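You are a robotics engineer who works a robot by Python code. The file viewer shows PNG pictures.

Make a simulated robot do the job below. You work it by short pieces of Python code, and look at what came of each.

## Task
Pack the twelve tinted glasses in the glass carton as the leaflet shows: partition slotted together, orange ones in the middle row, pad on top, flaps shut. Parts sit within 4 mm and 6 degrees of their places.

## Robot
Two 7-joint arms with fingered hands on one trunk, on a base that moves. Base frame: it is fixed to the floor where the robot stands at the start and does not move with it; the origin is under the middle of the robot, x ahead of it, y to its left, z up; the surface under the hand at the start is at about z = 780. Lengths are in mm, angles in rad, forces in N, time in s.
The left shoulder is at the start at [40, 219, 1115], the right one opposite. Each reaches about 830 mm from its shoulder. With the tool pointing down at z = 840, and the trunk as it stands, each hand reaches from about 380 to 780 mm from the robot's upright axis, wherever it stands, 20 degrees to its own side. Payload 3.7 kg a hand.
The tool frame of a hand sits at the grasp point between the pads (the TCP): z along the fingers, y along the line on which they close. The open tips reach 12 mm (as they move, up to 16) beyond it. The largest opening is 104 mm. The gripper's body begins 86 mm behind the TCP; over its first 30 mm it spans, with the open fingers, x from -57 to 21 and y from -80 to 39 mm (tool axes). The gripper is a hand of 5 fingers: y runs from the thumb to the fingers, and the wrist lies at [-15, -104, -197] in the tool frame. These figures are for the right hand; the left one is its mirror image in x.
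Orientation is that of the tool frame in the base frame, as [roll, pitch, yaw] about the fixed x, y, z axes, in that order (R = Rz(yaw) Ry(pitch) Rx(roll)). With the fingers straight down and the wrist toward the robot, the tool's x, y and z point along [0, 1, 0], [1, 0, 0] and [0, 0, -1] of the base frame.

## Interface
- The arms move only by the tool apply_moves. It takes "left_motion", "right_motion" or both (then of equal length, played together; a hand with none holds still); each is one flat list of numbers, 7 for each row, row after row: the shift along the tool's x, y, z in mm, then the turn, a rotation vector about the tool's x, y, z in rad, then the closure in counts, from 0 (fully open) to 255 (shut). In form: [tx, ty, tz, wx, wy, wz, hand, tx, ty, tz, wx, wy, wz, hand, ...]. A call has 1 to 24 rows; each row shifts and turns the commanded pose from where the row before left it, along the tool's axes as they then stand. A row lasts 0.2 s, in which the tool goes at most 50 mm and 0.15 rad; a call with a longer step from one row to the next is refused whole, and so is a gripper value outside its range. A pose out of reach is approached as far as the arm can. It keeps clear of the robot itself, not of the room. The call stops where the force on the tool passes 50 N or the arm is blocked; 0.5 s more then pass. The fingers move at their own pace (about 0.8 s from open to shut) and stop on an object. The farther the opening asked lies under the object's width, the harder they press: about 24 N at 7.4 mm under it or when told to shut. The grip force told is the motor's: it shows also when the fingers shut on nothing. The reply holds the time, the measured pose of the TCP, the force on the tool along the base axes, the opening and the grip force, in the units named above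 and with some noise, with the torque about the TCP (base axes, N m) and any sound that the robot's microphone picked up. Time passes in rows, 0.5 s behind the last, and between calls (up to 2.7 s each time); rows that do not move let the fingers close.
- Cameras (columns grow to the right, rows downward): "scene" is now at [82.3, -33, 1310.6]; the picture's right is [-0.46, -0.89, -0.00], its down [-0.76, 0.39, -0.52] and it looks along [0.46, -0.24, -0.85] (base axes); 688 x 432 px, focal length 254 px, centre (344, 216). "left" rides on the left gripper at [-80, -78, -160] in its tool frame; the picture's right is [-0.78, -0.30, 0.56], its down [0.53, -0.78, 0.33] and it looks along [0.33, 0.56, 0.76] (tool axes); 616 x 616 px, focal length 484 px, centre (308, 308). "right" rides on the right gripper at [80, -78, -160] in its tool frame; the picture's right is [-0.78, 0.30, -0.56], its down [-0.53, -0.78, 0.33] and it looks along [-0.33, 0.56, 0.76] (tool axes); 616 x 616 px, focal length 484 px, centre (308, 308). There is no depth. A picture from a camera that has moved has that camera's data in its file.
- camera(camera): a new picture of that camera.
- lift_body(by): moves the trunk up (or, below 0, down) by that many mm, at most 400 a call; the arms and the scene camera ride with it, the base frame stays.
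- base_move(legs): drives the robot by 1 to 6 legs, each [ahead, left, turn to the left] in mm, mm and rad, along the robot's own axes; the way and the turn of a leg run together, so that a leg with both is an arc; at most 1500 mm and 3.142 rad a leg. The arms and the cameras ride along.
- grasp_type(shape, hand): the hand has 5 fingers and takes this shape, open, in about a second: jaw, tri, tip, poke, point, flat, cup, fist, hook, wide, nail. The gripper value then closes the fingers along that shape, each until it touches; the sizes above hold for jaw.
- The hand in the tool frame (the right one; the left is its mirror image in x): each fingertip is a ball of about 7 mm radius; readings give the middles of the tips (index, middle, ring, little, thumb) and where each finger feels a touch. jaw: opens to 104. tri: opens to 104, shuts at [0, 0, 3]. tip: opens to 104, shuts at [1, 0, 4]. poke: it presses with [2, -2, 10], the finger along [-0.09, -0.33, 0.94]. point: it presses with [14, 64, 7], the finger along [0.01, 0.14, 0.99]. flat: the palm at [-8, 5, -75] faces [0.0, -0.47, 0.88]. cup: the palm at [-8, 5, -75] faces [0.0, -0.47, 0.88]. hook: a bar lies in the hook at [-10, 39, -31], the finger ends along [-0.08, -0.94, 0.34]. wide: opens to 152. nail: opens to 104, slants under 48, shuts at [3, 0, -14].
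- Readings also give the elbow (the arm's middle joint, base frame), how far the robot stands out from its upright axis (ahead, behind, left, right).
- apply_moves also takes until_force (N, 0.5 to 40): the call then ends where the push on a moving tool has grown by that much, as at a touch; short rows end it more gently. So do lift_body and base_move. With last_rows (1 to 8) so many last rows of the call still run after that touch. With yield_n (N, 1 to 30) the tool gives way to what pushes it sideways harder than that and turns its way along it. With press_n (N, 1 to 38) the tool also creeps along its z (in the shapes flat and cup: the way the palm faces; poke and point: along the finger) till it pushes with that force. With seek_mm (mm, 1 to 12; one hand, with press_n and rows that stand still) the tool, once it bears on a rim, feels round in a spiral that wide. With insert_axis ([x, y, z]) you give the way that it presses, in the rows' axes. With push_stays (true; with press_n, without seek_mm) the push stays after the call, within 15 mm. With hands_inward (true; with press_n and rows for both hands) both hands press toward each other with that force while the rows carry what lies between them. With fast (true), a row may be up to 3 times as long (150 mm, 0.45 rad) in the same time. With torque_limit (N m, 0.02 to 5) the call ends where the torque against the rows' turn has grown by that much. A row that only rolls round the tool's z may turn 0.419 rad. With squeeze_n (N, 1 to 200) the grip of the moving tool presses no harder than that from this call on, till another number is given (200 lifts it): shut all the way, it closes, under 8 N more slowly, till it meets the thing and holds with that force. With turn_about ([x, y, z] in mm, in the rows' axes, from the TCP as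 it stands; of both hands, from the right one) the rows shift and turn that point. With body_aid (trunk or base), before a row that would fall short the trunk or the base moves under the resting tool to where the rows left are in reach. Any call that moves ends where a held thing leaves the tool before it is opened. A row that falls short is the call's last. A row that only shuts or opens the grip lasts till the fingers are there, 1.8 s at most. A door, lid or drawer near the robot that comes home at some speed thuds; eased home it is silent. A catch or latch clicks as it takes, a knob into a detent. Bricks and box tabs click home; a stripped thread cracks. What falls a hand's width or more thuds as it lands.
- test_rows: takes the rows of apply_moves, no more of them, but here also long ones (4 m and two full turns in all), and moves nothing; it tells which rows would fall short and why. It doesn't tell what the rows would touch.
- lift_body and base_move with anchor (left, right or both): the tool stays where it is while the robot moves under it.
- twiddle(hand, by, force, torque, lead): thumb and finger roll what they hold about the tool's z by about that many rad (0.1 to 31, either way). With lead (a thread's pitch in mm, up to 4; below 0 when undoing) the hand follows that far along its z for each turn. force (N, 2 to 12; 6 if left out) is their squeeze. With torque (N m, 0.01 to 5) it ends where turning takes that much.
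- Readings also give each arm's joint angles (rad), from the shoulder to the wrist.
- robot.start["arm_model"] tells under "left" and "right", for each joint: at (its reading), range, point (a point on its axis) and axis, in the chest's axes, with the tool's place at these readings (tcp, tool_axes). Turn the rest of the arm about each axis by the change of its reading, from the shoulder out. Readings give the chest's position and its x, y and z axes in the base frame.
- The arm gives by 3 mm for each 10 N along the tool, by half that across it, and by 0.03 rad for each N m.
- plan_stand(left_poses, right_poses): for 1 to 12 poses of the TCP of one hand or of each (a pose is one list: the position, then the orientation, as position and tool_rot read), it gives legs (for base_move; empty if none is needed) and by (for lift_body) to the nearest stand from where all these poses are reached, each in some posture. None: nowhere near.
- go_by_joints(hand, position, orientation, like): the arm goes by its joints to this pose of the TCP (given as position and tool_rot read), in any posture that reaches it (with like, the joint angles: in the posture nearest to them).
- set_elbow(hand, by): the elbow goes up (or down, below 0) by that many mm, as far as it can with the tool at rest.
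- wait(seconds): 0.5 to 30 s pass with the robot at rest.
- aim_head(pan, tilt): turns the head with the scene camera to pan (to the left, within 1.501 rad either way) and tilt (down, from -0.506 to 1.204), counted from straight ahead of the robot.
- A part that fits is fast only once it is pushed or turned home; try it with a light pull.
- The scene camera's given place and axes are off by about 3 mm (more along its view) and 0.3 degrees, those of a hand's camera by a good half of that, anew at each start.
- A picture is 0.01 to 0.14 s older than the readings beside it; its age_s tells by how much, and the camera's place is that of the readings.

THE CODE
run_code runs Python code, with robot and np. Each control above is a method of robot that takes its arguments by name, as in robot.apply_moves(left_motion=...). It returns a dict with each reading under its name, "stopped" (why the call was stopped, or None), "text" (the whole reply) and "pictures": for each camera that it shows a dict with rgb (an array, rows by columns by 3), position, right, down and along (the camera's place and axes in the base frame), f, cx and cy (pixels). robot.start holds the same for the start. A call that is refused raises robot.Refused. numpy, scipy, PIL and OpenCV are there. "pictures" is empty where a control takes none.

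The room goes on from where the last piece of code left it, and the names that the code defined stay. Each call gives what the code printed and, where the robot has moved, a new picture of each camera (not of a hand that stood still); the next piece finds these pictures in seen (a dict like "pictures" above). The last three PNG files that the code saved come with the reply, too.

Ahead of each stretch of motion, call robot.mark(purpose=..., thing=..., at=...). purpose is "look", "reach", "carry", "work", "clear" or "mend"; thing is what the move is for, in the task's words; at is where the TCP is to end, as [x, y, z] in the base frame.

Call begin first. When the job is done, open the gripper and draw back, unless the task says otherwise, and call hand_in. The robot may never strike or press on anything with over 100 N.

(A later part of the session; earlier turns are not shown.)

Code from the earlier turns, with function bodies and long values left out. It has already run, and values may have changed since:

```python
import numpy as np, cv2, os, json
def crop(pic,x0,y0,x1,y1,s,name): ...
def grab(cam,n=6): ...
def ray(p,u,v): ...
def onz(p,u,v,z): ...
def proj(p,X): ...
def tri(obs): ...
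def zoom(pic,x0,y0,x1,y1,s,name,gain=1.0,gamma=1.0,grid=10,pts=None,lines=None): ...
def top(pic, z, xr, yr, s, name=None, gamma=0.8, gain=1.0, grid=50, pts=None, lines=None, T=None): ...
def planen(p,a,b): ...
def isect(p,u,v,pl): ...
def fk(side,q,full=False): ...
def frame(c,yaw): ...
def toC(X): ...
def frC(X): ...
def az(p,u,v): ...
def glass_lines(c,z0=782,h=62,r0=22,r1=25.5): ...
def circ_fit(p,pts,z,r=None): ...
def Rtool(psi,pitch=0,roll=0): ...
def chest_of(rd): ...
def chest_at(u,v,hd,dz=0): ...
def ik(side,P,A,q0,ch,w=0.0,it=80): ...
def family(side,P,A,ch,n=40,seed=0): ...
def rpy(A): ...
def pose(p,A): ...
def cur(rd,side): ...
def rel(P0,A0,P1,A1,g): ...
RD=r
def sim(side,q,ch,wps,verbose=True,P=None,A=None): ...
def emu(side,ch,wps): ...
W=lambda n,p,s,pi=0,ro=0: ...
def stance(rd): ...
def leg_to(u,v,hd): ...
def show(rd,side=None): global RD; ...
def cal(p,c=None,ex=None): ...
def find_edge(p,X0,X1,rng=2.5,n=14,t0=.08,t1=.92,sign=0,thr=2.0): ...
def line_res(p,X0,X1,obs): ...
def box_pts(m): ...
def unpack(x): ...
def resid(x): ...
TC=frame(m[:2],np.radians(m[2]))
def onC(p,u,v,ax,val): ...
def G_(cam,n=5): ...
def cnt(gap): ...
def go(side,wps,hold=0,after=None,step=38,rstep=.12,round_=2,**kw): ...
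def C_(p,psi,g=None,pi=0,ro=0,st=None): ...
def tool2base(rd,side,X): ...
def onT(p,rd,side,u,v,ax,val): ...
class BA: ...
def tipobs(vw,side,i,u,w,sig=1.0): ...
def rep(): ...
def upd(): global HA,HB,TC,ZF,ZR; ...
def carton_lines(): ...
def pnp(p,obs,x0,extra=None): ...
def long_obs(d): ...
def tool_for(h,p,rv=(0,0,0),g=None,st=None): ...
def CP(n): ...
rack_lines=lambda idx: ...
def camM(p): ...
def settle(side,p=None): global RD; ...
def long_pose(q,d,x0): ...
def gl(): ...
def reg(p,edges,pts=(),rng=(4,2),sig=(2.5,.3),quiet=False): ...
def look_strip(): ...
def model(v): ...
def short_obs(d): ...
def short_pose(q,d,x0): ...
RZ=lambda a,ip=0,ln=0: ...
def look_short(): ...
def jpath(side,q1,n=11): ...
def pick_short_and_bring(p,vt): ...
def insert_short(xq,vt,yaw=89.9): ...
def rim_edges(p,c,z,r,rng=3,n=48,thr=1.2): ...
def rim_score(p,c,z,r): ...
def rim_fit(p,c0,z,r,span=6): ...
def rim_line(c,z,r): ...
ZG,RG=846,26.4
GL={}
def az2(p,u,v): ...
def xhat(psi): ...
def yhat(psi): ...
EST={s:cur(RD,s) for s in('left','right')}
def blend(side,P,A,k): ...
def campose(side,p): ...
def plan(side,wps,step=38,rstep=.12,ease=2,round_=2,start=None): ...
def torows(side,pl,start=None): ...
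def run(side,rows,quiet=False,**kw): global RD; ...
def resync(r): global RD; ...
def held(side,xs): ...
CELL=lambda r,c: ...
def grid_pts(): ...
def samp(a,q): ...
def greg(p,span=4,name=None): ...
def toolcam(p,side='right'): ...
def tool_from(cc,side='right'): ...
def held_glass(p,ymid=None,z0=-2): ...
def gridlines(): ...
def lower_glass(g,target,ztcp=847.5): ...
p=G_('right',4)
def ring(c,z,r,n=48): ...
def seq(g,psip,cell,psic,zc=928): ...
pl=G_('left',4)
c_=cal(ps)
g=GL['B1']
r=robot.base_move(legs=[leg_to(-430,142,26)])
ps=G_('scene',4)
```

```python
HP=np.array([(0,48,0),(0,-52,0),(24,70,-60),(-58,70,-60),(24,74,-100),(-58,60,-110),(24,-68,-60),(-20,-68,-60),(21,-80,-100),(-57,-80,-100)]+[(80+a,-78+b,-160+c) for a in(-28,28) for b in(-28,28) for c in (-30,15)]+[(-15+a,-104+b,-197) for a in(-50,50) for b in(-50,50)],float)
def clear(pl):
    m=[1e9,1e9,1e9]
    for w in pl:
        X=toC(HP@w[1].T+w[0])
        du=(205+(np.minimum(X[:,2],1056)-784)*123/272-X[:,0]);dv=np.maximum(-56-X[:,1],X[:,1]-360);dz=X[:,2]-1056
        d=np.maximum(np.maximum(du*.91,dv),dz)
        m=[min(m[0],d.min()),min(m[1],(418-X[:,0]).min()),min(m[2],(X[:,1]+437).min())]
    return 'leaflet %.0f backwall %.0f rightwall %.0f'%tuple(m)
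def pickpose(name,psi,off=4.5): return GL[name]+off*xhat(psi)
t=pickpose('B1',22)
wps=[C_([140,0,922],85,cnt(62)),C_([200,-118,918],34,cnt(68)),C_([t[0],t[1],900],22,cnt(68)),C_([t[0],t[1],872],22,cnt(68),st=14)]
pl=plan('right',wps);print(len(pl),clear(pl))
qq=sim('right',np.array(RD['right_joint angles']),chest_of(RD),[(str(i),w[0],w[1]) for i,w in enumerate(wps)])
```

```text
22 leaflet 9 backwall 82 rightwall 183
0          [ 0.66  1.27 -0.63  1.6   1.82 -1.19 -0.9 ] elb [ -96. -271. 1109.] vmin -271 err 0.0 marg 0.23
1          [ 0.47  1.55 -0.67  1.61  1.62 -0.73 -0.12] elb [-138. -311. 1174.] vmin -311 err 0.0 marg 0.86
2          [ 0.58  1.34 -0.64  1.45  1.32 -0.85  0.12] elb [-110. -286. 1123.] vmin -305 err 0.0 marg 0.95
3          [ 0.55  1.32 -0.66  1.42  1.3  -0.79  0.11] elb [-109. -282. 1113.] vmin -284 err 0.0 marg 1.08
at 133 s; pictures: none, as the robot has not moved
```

```python
PSI=18;t=pickpose('B1',PSI)
wps=[C_([140,0,922],85,cnt(62)),C_([195,-122,918],30,cnt(68)),C_([t[0],t[1],900],PSI,cnt(68)),C_([t[0],t[1],872],PSI,cnt(68),st=14)]
print(clear(plan('right',wps)))
robot.mark(purpose="reach",thing="blue glass",at=[float(v) for v in frC([t[0],t[1],845])])
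r=go('right',wps,hold=1)
def look_pick(name,span=6):
    p=G_('right',4);c=cal(p);f,s=rim_fit(c,GL[name],ZG,RG,span)
    P,A=tool_from(c);print('rim',f.round(1),'score %.2f'%s,'was',GL[name].round(1),'tool by cam',toC(P).round(1),'est',toC(EST['right'][0]).round(1))
    g=A.T@(frC([f[0],f[1],ZG])-P);print('glass in tool',g.round(1))
    zoom(c,100,200,450,550,2.6,'a.png',gamma=.75,grid=0,pts=ring(f,ZG,RG,20));return p,g
p,g=look_pick('B1')
```

```text
leaflet 13 backwall 83 rightwall 186
t 138.1 stopped: None stance [-430.33  140.7    26.2    68.3 ] out [662.0, 330.0, 345.0, 598.0]
  right C [ 248.3 -116.5  871.6] psi 18.0 z [ 0.   -0.01 -1.  ] F [0.3 0.2 0.4] T [-0.01 -0.    0.02] gap 67.3 ff 0.0 tip
    q [0.534, 1.319, -0.651, 1.463, 1.203, -0.817, 0.26] elb [-114. -279. 1110.]
    tips [[0.0, 40.6, 4.4], [-8.8, -4.1, -47.1], [-24.6, -6.9, -54.8], [-36.2, -8.0, -62.2], [0.8, -42.1, 2.3]]
  >> right joints allow a turn about the tool's z of: [2.443, -1.222]
    est [ 249.6 -116.8  871.9]
rim [ 252.7 -120.4] score 4.52 was [ 251.5 -121.2] tool by cam [ 249.7 -117.   871.2] est [ 249.6 -116.8  871.9]
glass in tool [-4.1  1.9 25.2]
at 138 s; pictures: scene, right, a.png
```

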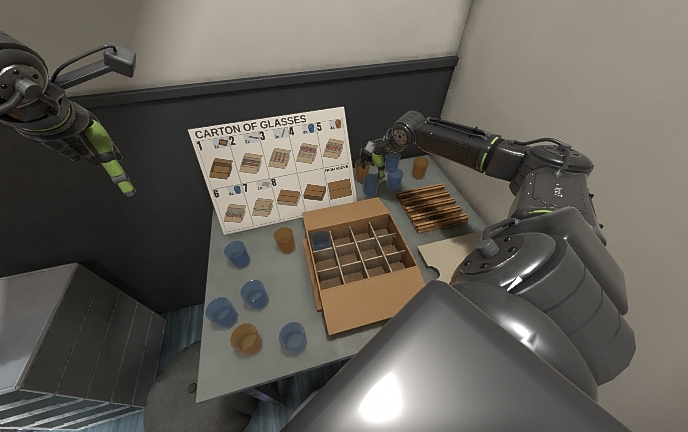

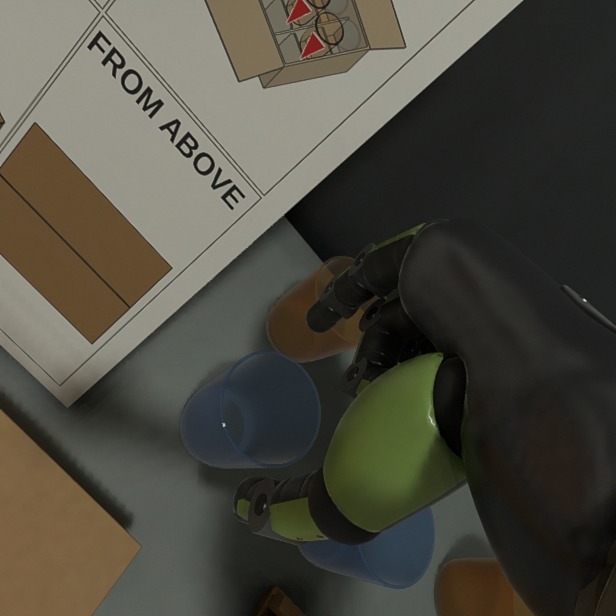

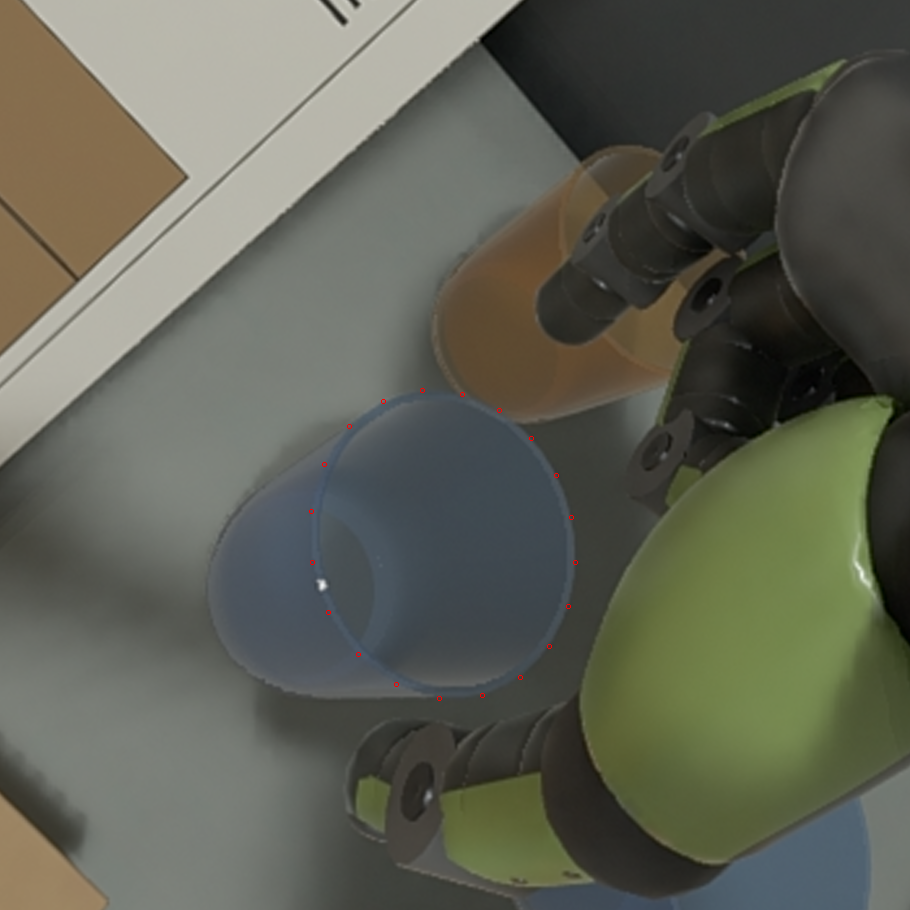

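```python
def grab_glass(g,want=(-4.5,-1.5)):
    P,A=EST['right'];d=A@np.array([g[0]-want[0],g[1]-want[1],0]);dz=g[2]+1.0
    r=go('right',[(P+d+[0,0,-10],A,None,8),(P+d+[0,0,-dz],A,None,9)],round_=1,quiet=True)
    print('down',toC(r['right_position']).round(1),r['right_ft_force'],r.get('right_touch'))
    if r['stopped'] or np.linalg.norm(r['right_ft_force'])>3.5: show(r,'right');return r
    return run('right',[[0,0,0,0,0,0,255.]],squeeze_n=8)
r=grab_glass(g)
p=G_('right',4);print(held_glass(p))
def show_held(p,name='a.png'):
    h,s=held_glass(p);t=toolcam(p);t=dict(t);t['rgb']=p['rgb'];th=np.linspace(0,2*np.pi,20,endpoint=False)
    pts=[np.stack([h[0]+r_*np.cos(th),h[1]+r_*np.sin(th),np.full_like(th,z_)],1) for r_,z_ in((RG,h[2]),(21.3,h[2]+61))]
    zoom(t,100,220,420,540,3,name,gamma=.75,grid=0,pts=np.concatenate(pts));print('held',h.round(1),'%.2f'%s);return h
h=show_held(p)
```

```text
down [ 252.5 -114.6  846.5] [0.4, 0.4, 0.3] None
t 141.1 stopped: None stance [-430.35  140.8    26.2    68.3 ] out [662.0, 330.0, 345.0, 598.0]
  right C [ 252.4 -114.8  846.5] psi 18.0 z [ 0.   -0.01 -1.  ] F [ 0.5 -0.1 -0.6] T [ 0.01  0.01 -0.03] gap 45.2 ff 8.0 tip
    q [0.517, 1.272, -0.665, 1.414, 1.176, -0.775, 0.246] elb [-109. -276. 1098.]
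    tips [[-0.4, 27.7, 3.8], [-9.0, -3.2, -52.2], [-25.2, -7.0, -60.4], [-36.3, -7.4, -65.3], [-0.4, -31.7, 2.8]]
  >> left_mean force: [-0.3, 0.06, -0.06]
  >> right_mean force: [0.0, -0.03, -0.01]
  >> right_touch: [[-0.1, 23.2, 2.6], -, -, -, [-2.4, -27.0, 3.3]]
  >> right joints allow a turn about the tool's z of: [2.443, -1.222]
    est [ 252.6 -115.   846.1]
(array([-5.2, -2.6, -2. ]), np.float64(4.233558049465531))
held [-5.2 -2.6 -2. ] 4.23
at 141 s; pictures: scene, right, a.png
```

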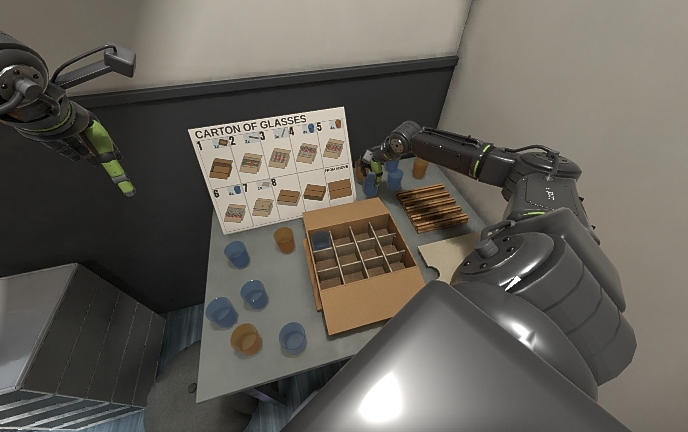

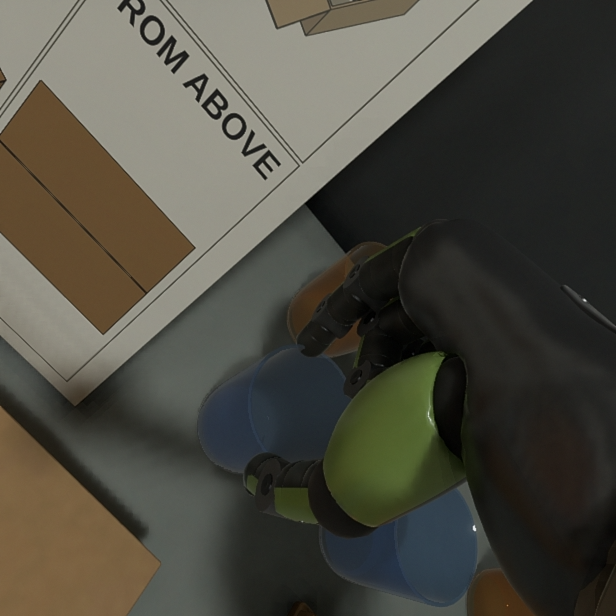

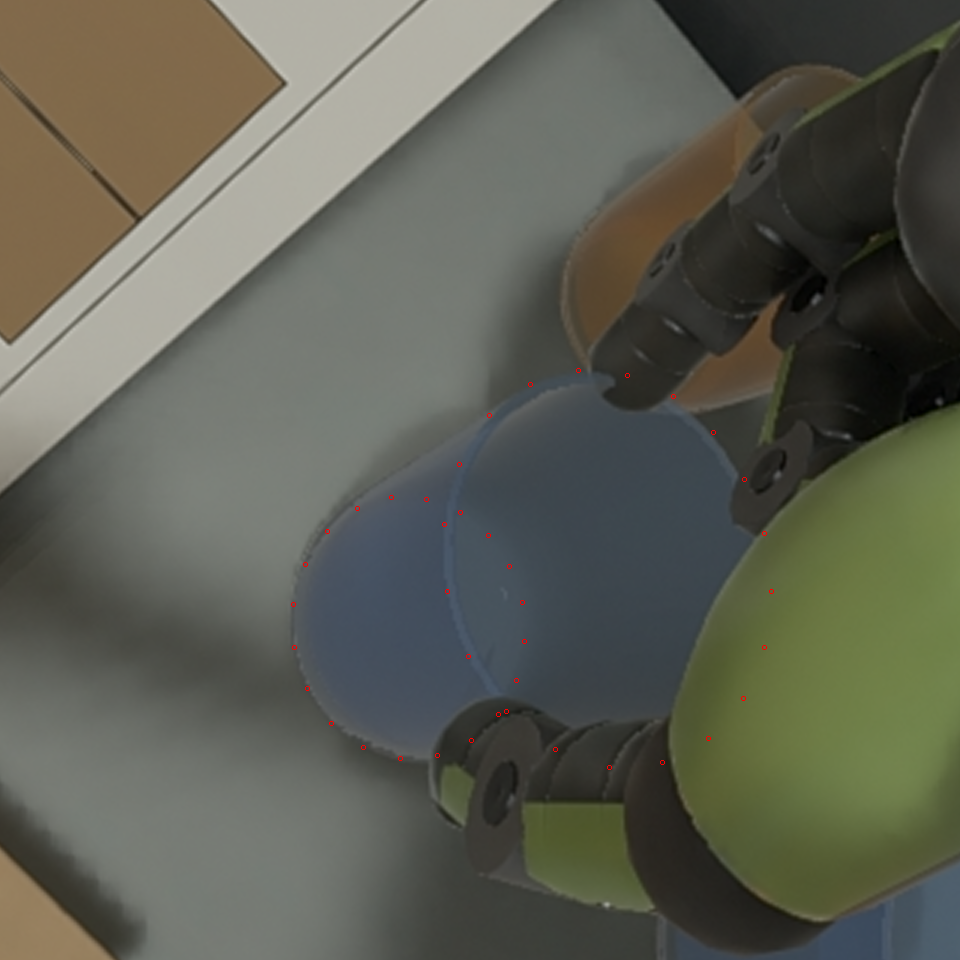

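```python
def slide(h,z0):
    cam=np.array([80,-78,-160.]);return cam+(h-cam)*(z0-cam[2])/(h[2]-cam[2])
Z0=-0.4;h=slide(h,Z0);print(h)
OFF=np.array([3.,-0.3])   # carton seen relative to the readings
def over(cell,psi,h): return cell+OFF-h[0]*xhat(psi)-h[1]*yhat(psi)
cell=CELL(1,0);t=over(cell,45,h);P=toC(EST['right'][0])
wps=[C_([P[0],P[1],875],PSI,255,st=16),C_([P[0]-15,P[1],926],PSI+2,255),C_([t[0]+20,t[1]-4,930],43,255),C_([t[0],t[1],920],45,255,st=14)]
print(clear(plan('right',wps)))
robot.mark(purpose="carry",thing="blue glass to the far row",at=[float(v) for v in frC([t[0],t[1],848])])
r=go('right',wps,hold=2)
def look_place(cell,z0):
    p=G_('right',4);cc=greg(p,5);P,A=tool_from(cc);h=slide(held_glass(p)[0],z0);g=toC(P+A@h)
    print('tool by grid',toC(P).round(1),'est',toC(EST['right'][0]).round(1),'held',h.round(1),'glass',g.round(1),'cell',cell,'tilt',(TC[:3,:3].T@A[:,2]).round(3))
    th=np.linspace(0,2*np.pi,20,endpoint=False)
    pts=[np.stack([h[0]+r_*np.cos(th),h[1]+r_*np.sin(th),np.full_like(th,z_)],1)@A.T+P for r_,z_ in((RG,h[2]),(21.3,h[2]+61))]
    zoom(cc,0,100,450,616,2.2,'a.png',gamma=.75,grid=0,lines=gridlines(),pts=np.concatenate(pts));return p,g
p,g=look_place(cell,Z0)
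```

```text
[-6.06 -1.84 -0.4 ]
leaflet 11 backwall 81 rightwall 198
t 144.3 stopped: None stance [-431.2   141.06   26.2    68.  ] out [662.0, 331.0, 344.0, 587.0]
  right C [ 57.  -83.  922.4] psi 44.9 z [-0. -0. -1.] F [-0.3 -0.5 -0.1] T [ 0.01  0.02 -0.03] gap 44.2 ff 8.1 tip
    q [0.426, 1.962, -0.944, 2.15, 1.669, -0.335, -0.052] elb [-198. -321. 1282.]
    tips [[-0.4, 27.7, 3.8], [-9.0, -3.1, -58.6], [-24.7, -4.3, -64.7], [-36.7, -5.1, -70.8], [-0.4, -31.7, 2.8]]
  >> left_mean force: [0.26, 0.16, 0.03]
  >> right_mean force: [0.18, 0.31, -0.52]
  >> right_touch: [[-0.8, 24.1, 2.7], -, -, -, [-3.3, -26.7, 2.7]]
  >> right joints allow a turn about the tool's z of: [0.0, 0.0]
    est [ 58.3 -82.6 920.6]
greg n 174 score 0.57 e [-2.18 -0.66  1.86  0.03 -0.06 -0.02]
tool by grid [ 54.2 -84.4 923.4] est [ 58.3 -82.6 920.6] held [-6.9 -1.8 -0.4] glass [ 57.7 -90.5 923.8] cell [ 58.65 -87.75] tilt [-0. -0. -1.]
at 144 s; pictures: scene, right, a.png
```

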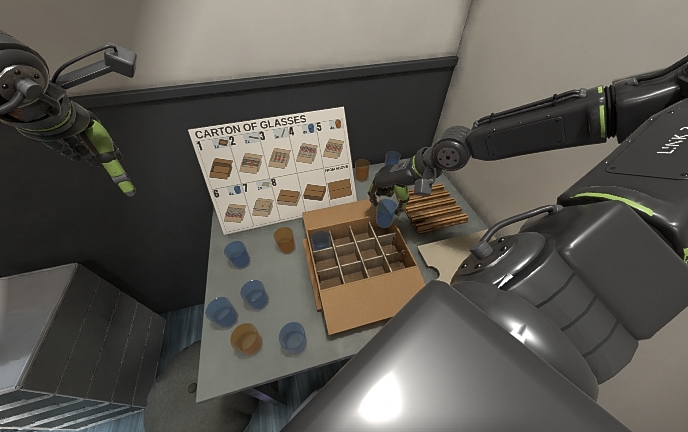

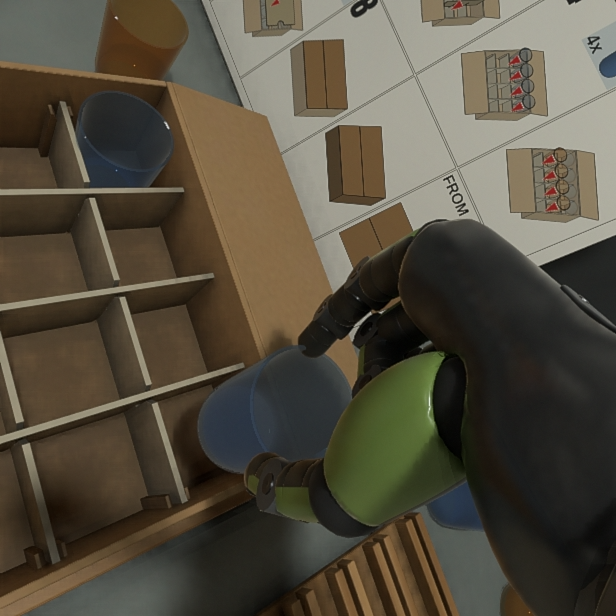

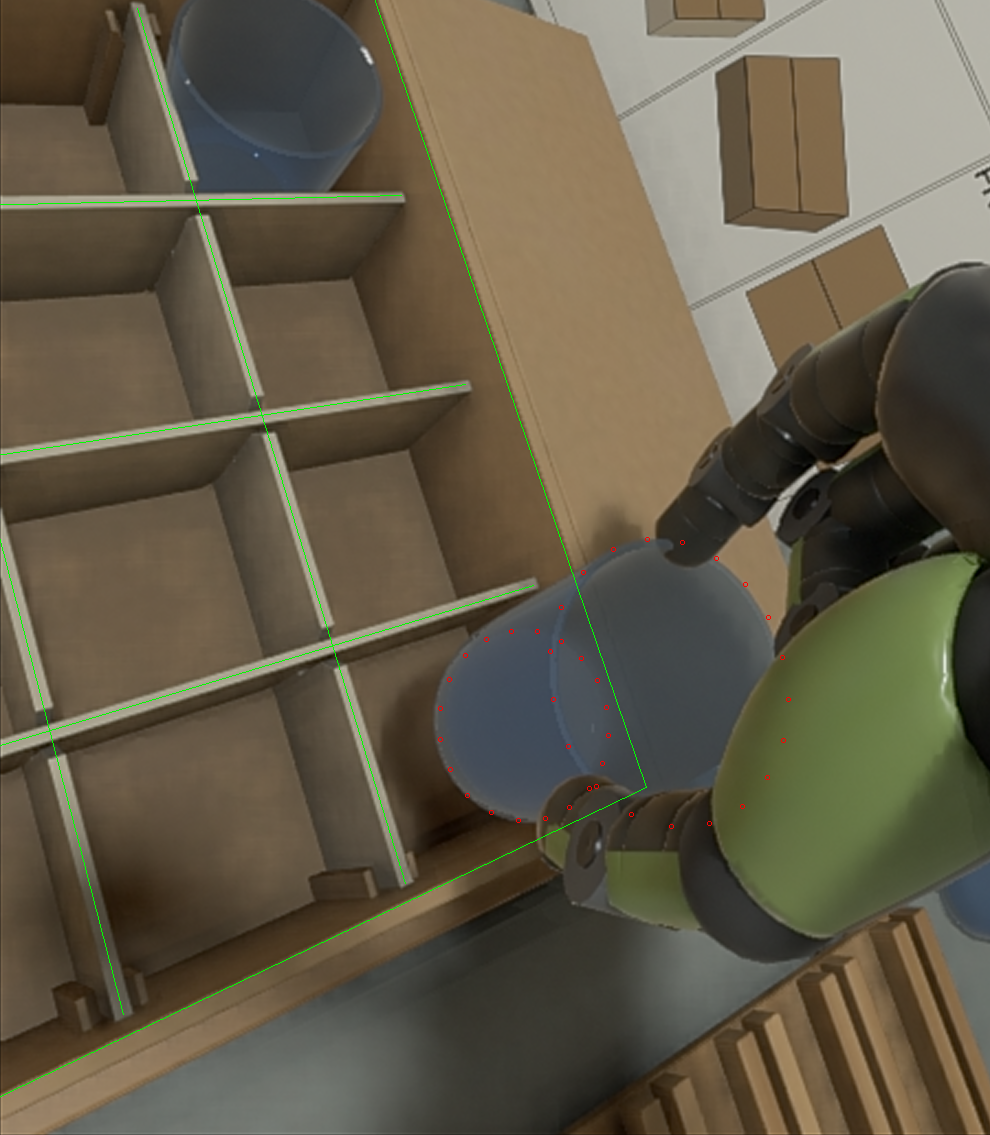

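```python
r=lower_glass(g,cell,846.8)
p=G_('right',4);cc=greg(p,5);P,A=tool_from(cc);h=held_glass(p)[0];print(toC(P).round(1),h,toC(P+A@slide(h,Z0)).round(1))
h=show_held(p)
```

```text
t 147.3 stopped: stopped in row 6 (right hand): the force on the tool changed by as much as was asked; the commanded pose now lies on the row's line, as far along as the tool got stance [-431.43  141.23   26.2    68.  ] out [662.0, 331.0, 344.0, 598.0]
  right C [ 59.7 -80.4 851. ] psi 44.9 z [-0. -0. -1.] F [-1.9  0.9  0.7] T [-0.01 -0.01 -0.01] gap 44.1 ff 7.8 tip
    q [0.351, 1.789, -1.016, 2.066, 1.271, -0.26, 0.218] elb [-169. -320. 1234.]
    tips [[0.6, 27.7, 4.5], [-9.0, -3.1, -58.6], [-24.7, -4.3, -64.7], [-36.7, -5.1, -70.8], [0.1, -32.9, 2.6]]
  >> right_touch: [[-1.1, 21.8, 3.0], -, -, -, [-2.2, -27.9, 1.3]]
  >> right joints allow a turn about the tool's z of: [0.0, 0.0]
  >> stopped in row 6 (right hand): the force on the tool changed by as much as was asked; the commanded pose now lies on the row's line, as far along as the tool got
    est [ 59.7 -80.4 851. ]
greg n 141 score 0.67 e [-3.06 -0.05  3.16 -0.05  0.02 -0.11]
[ 56.8 -80.7 852.6] [-5.2 -4.2 -2. ] [ 58.6 -87.4 853.1]
held [-5.2 -4.2 -2. ] 4.45
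at 147 s; pictures: scene, right, a.png
```

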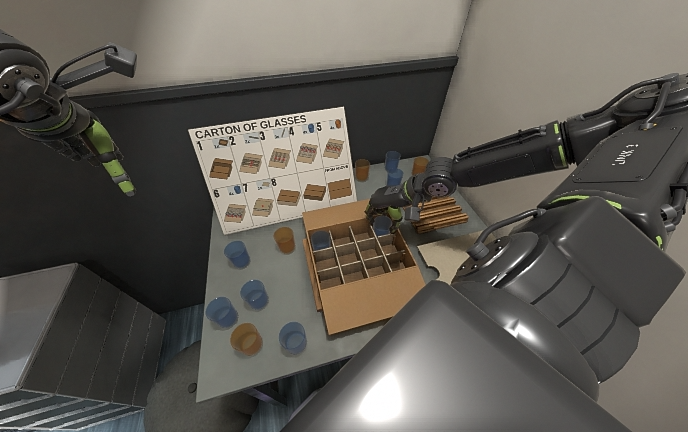

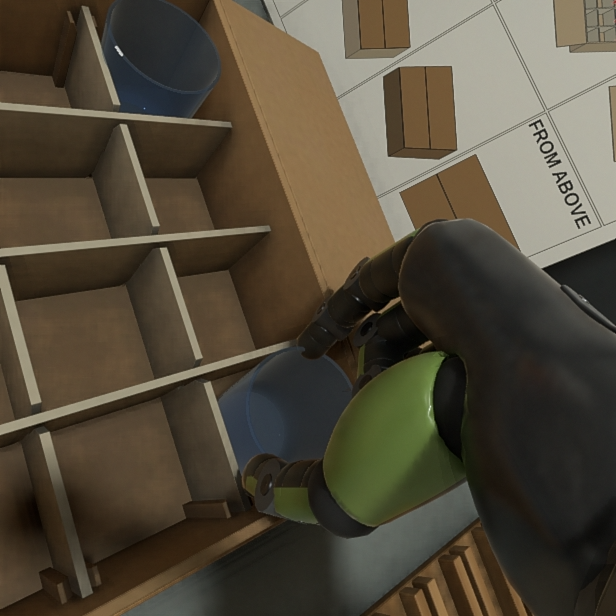

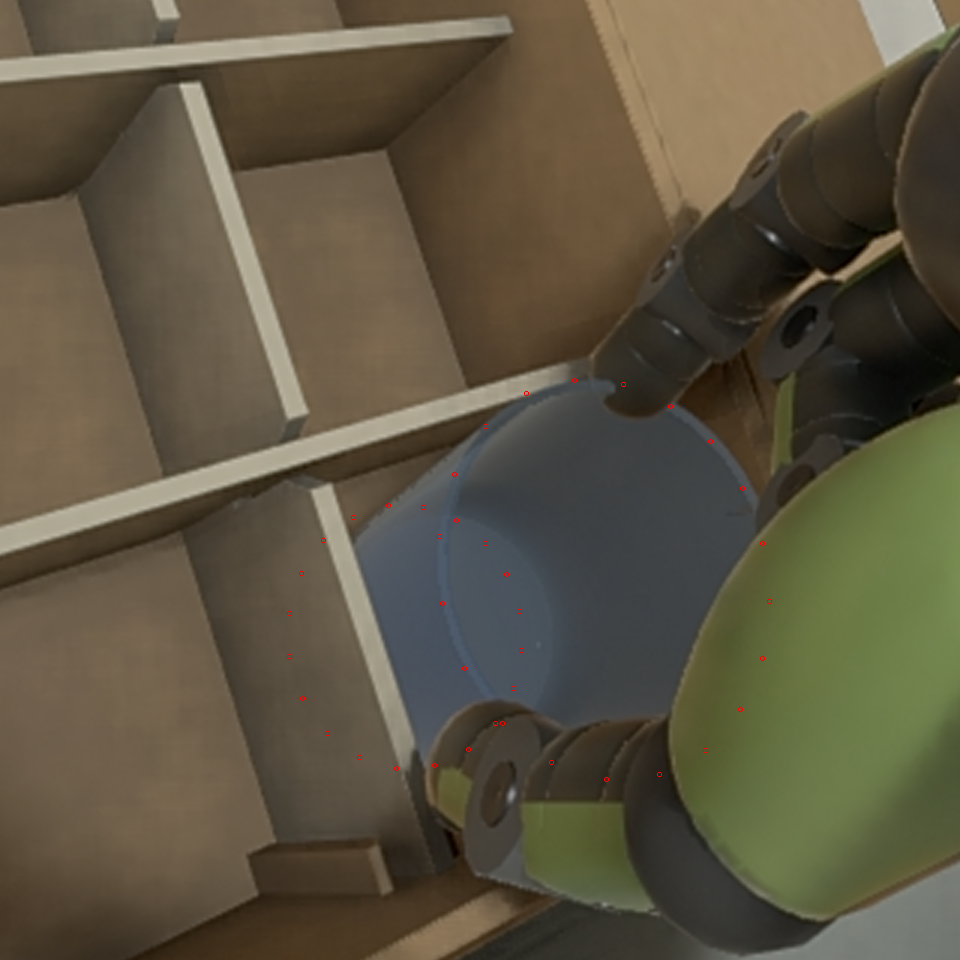

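```python
P,A=EST['right']
r=go('right',[(P+TC[:3,:3]@[-1.6,0.3,-3.6],A,255,2)],round_=1,hold=2)
```

```text
t 148.4 stopped: None stance [-431.66  141.4    26.2    68.1 ] out [662.0, 331.0, 345.0, 598.0]
  right C [ 59.1 -80.1 849.6] psi 44.7 z [ 0. -0. -1.] F [-1.3 -0.4  6.7] T [-0.03 -0.07 -0.01] gap 44.2 ff 8.4 tip
    q [0.358, 1.787, -1.028, 2.07, 1.229, -0.255, 0.251] elb [-171. -324. 1233.]
    tips [[0.6, 27.7, 4.5], [-9.0, -3.1, -58.6], [-24.7, -4.3, -64.7], [-36.7, -5.1, -70.8], [0.0, -32.1, 2.9]]
  >> left_mean force: [-0.03, 0.0, 0.33]
  >> right_mean force: [0.53, -0.46, 5.27]
  >> right_touch: [[-1.3, 21.8, 3.2], -, -, -, [-1.7, -27.5, 2.4]]
  >> right joints allow a turn about the tool's z of: [0.0, 0.0]
    est [ 58.1 -80.1 847.4]
at 148 s; pictures: scene
```

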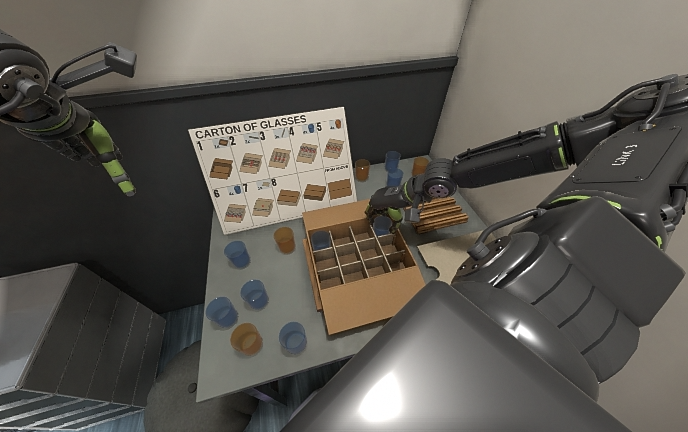

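```python
robot.mark(purpose="clear",thing="blue glass in the far row",at=[float(v) for v in frC([58,-80,885])])
r=run('right',[[0,-0.5,-1.5,0,0,0,cnt(53)],[0,0,0,0,0,0,cnt(53)],[0,0,0,0,0,0,cnt(53)]])
p=G_('right',3);zoom(p,100,220,420,540,3,'a.png',gamma=.75,grid=0)
```

```text
t 149.5 stopped: None stance [-431.35  141.35   26.2    68.  ] out [662.0, 331.0, 345.0, 598.0]
  right C [ 57.2 -80.  848.8] psi 44.9 z [-0. -0. -1.] F [-0.3  1.4  1.1] T [0.03 0.01 0.01] gap 50.6 ff 0.0 tip
    q [0.354, 1.787, -1.03, 2.07, 1.236, -0.253, 0.248] elb [-171. -324. 1233.]
    tips [[-0.1, 31.3, 3.9], [-9.0, -3.1, -58.6], [-24.7, -4.3, -64.7], [-36.7, -5.1, -70.8], [1.0, -35.7, 3.2]]
  >> left_mean force: [-0.12, -0.03, -0.27]
  >> right_mean force: [-0.63, 0.19, 1.1]
  >> right_touch: [[-3.1, 42.0, -6.2], -, -, -, [-3.9, -44.1, -5.4]]
  >> right joints allow a turn about the tool's z of: [0.0, 0.0]
    est [ 57.7 -80.3 848.9]
at 149 s; pictures: scene, right, a.png
```

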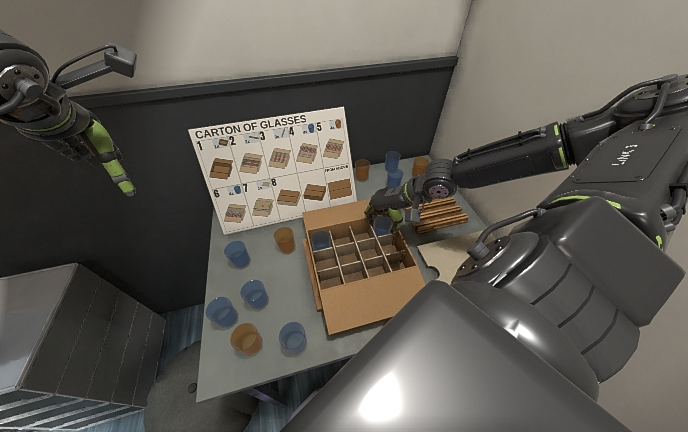

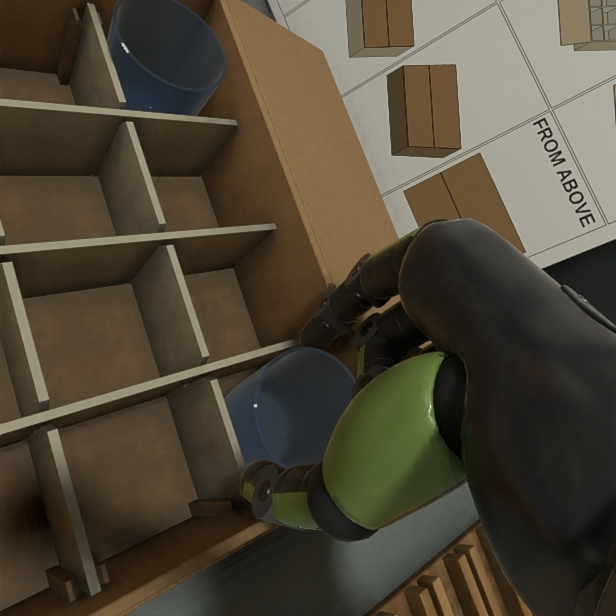

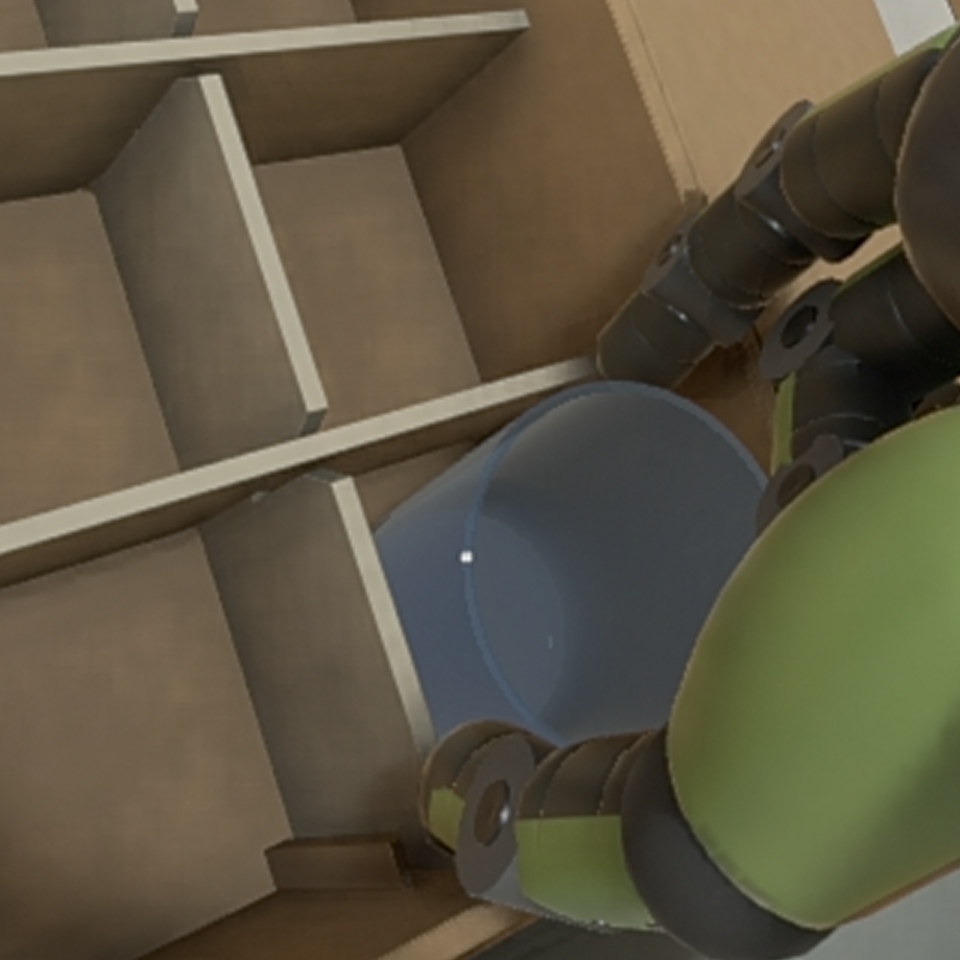

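```python
def to_glass(name,psi,via=None,zc=895,gap=68):
    t=pickpose(name,psi);P,A=EST['right'];Pc=toC(P)
    wps=[(P+[0,0,10],A,None,7),(P+[0,0,36],A,None,20)]
    if via is not None: wps+=via
    wps+=[C_([t[0],t[1],zc],psi,cnt(gap)),C_([t[0],t[1],872],psi,cnt(gap),st=14)]
    return wps,t
def simw(wps,q=None): return sim('right',np.array(RD['right_joint angles']) if q is None else q,chest_of(RD),[(str(i),w[0],w[1]) for i,w in enumerate(wps)])
PSI=42;wps,t=to_glass('B2',PSI);print(clear(plan('right',wps)));simw(wps)
robot.mark(purpose="reach",thing="blue glass",at=[float(v) for v in frC([t[0],t[1],845])])
r=go('right',wps,hold=1)
p,g=look_pick('B2')
```

```text
leaflet 55 backwall 72 rightwall 80
0          [ 0.34  1.81 -1.    2.07  1.32 -0.26  0.18] elb [-171. -321. 1241.] vmin -321 err 0.0 marg 0.44
1          [ 0.34  1.88 -0.95  2.11  1.46 -0.28  0.09] elb [-179. -320. 1261.] vmin -320 err 0.0 marg 0.41
2          [ 0.72  1.33 -0.74  1.    1.9  -0.99 -0.85] elb [-104. -280. 1126.] vmin -322 err 0.0 marg 0.48
3          [ 0.68  1.31 -0.74  0.96  1.92 -0.96 -0.89] elb [-102. -276. 1117.] vmin -279 err 0.0 marg 0.93
t 152.5 stopped: None stance [-430.5   139.86   26.2    69.  ] out [662.0, 330.0, 345.0, 715.0]
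  right C [ 254.4 -205.9  871.3] psi 42.4 z [ 0.  0. -1.] F [ 0.3 -0.2  0. ] T [ 0.02  0.   -0.01] gap 69.9 ff 0.1 tip
    q [0.684, 1.318, -0.757, 0.981, 1.934, -0.948, -0.89] elb [-101. -280. 1118.]
    tips [[0.2, 40.6, 3.9], [-8.6, -3.9, -47.2], [-25.1, -6.3, -55.5], [-37.8, -7.5, -61.8], [0.9, -43.3, 3.1]]
  >> right joints allow a turn about the tool's z of: [2.793, -0.349]
    est [ 254.6 -205.6  871.8]
rim [ 258.5 -209.1] score 4.70 was [ 257.7 -208.9] tool by cam [ 255.7 -205.6  870.2] est [ 254.6 -205.6  871.8]
glass in tool [-4.4 -0.3 24.2]
at 152 s; pictures: scene, right, a.png
```

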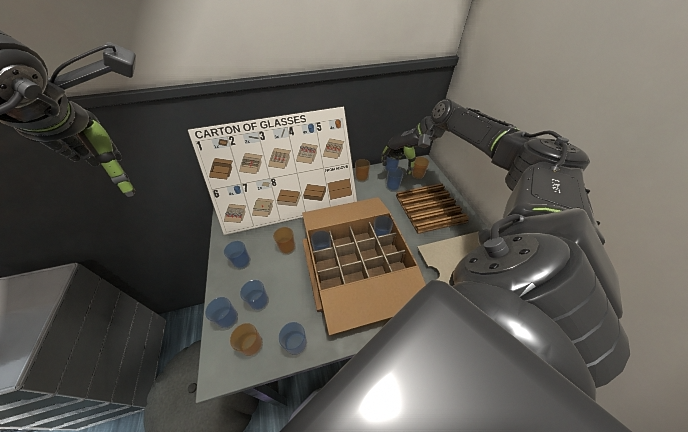

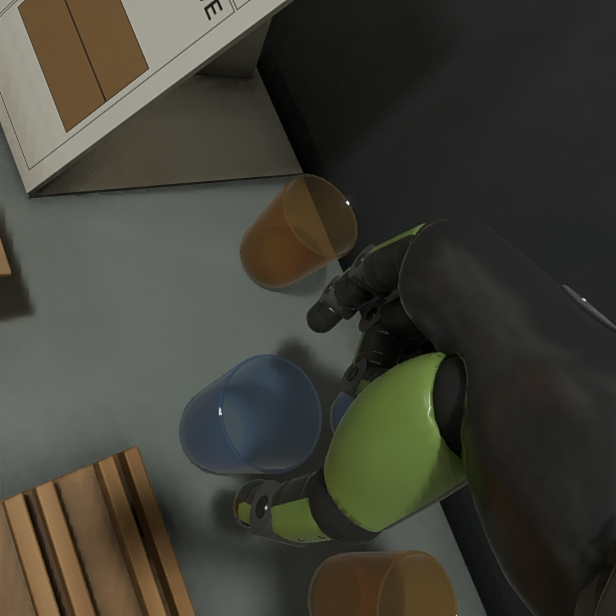

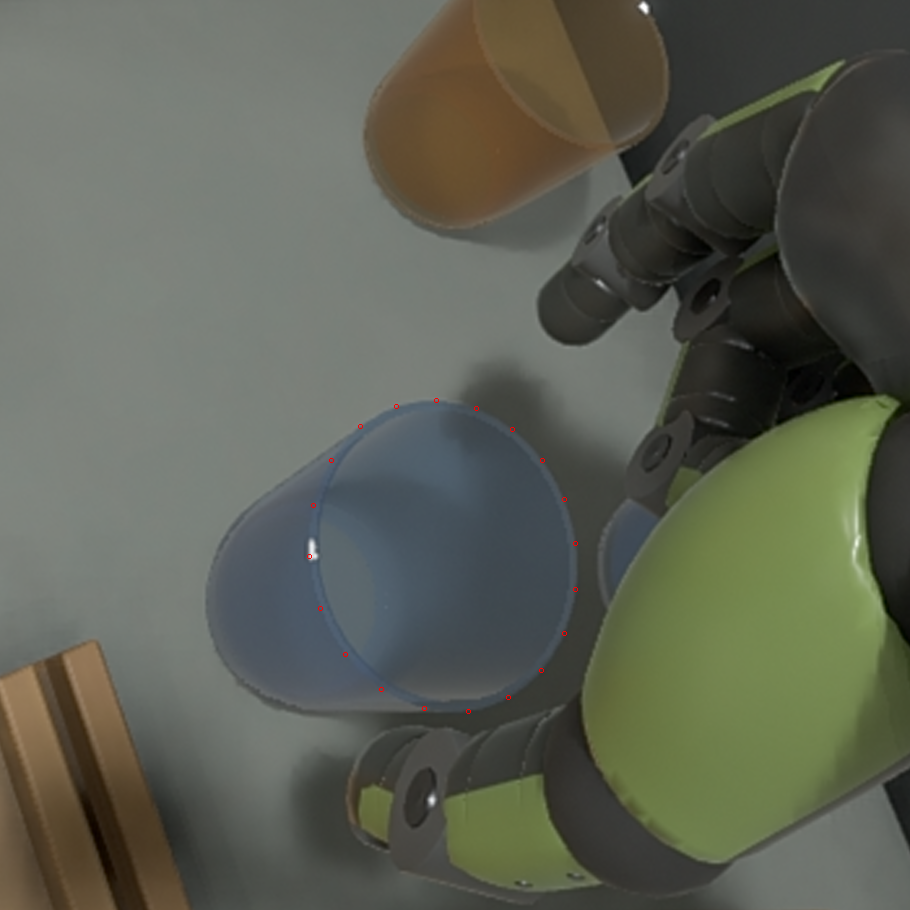

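```python
def grab_glass(g,want=(-4.5,-1.8),zt=845.2):
    P,A=EST['right'];d=A@np.array([g[0]-want[0],g[1]-want[1],0]);dz=P[2]-zt
    r=go('right',[(P+d+[0,0,-10],A,None,8),(P+d+[0,0,-dz],A,None,9)],round_=1,quiet=True)
    z1=r['right_position'][2]
    print('down',toC(r['right_position']).round(1),r['right_ft_force'],r.get('right_touch'))
    if r['stopped'] or np.linalg.norm(r['right_ft_force'])>3.5: show(r,'right');raise RuntimeError('touch on the way down')
    r=run('right',[[0,0,0,0,0,0,255.]],squeeze_n=8,quiet=True)
    print('shut',r['right_finger_gap'],r['right_finger_force'],r['right_fingertips'][0],r['right_fingertips'][4],r.get('right_touch'),r.get('right_mean force'))
    if not 40<r['right_finger_gap']<49: raise RuntimeError('odd gap')
    z0=np.mean([z1,r['right_position'][2],zt,zt])-ZG
    p=G_('right',3);h,s=held_glass(p);h=slide(h,z0);print('z0 %.1f held'%z0,h.round(1),'%.1f'%s)
    if s<2.5 or abs(h[1]+2)>3 or not -11<h[0]<-1: show_held(p);raise RuntimeError('odd hold')
    return h
def carry(h,cell,psi0,psi,what,zc=929,via=None):
    t=over(cell,psi,h);P=toC(EST['right'][0]);d=t-P[:2];d/=np.linalg.norm(d)
    wps=[C_([P[0],P[1],885],psi0,255,st=18),C_([P[0]+6*d[0],P[1]+6*d[1],zc-3],psi0+.04*(psi-psi0),255)]+(via or [])+[C_([t[0]-15*d[0],t[1]-15*d[1],zc],psi-.04*(psi-psi0),255),C_([t[0],t[1],919],psi,255,st=14)]
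    print(clear(plan('right',wps)));simw(wps)
    robot.mark(purpose="carry",thing=what,at=[float(v) for v in frC([t[0],t[1],848])])
    return go('right',wps,hold=2)
h=grab_glass(g);Z0=h[2]
cell=CELL(1,1);r=carry(h,cell,PSI,55,'blue glass to the far row')
p,g=look_place(cell,Z0)
```

```text
down [ 257.  -203.8  844.6] [0.3, 1.3, -0.1] None
shut 45.5 8.3 [-0.2, 26.8, 4.1] [0.0, -34.0, 2.3] [[-1.3, 23.4, 3.8], None, None, None, [-2.6, -28.5, 3.0]] [0.09, 0.04, -0.41]
z0 -1.0 held [-4.9 -2.5 -1. ] 4.4
leaflet 45 backwall 71 rightwall 81
0          [ 0.71  1.32 -0.75  0.99  1.91 -0.97 -0.86] elb [-102. -280. 1122.] vmin -280 err 0.0 marg 0.93
1          [ 0.76  1.38 -0.74  1.07  1.88 -1.03 -0.79] elb [-108. -288. 1139.] vmin -288 err 0.0 marg 0.97
2          [ 0.51  1.76 -0.84  2.1   1.65 -0.57 -0.14] elb [-171. -325. 1229.] vmin -325 err 0.0 marg 0.41
3          [ 0.49  1.75 -0.84  2.14  1.55 -0.55 -0.06] elb [-168. -324. 1225.] vmin -324 err 0.0 marg 0.37
t 158.7 stopped: None stance [-430.92  141.21   26.2    68.7 ] out [662.0, 331.0, 344.0, 603.0]
  right C [ 58.8 -25.4 919.8] psi 54.9 z [-0.  0. -1.] F [0.6 0.4 0.1] T [-0.01 -0.    0.02] gap 42.8 ff 7.9 tip
    q [0.524, 1.751, -0.869, 2.147, 1.557, -0.559, -0.058] elb [-172. -323. 1225.]
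    tips [[-0.2, 26.8, 4.1], [-9.8, -2.3, -58.7], [-24.5, -4.1, -66.3], [-37.4, -4.3, -69.4], [-1.4, -32.8, 2.9]]
  >> left_mean force: [0.41, 0.03, 0.24]
  >> right_mean force: [-0.07, -0.08, -0.66]
  >> right_touch: [[-2.0, 21.7, 3.9], -, -, -, [-2.1, -28.0, 2.7]]
  >> right joints allow a turn about the tool's z of: [0.0, -3.142]
    est [ 59.  -24.7 919.2]
greg n 180 score 0.56 e [-3.11  1.38  2.01  0.    0.   -0.  ]
tool by grid [ 56.6 -23.8 921.4] est [ 59.  -24.7 919.2] held [-6.1 -3.3 -1. ] glass [ 59.7 -30.1 922.4] cell [ 58.65 -29.05] tilt [-0. -0. -1.]
at 159 s; pictures: scene, right, a.png
```

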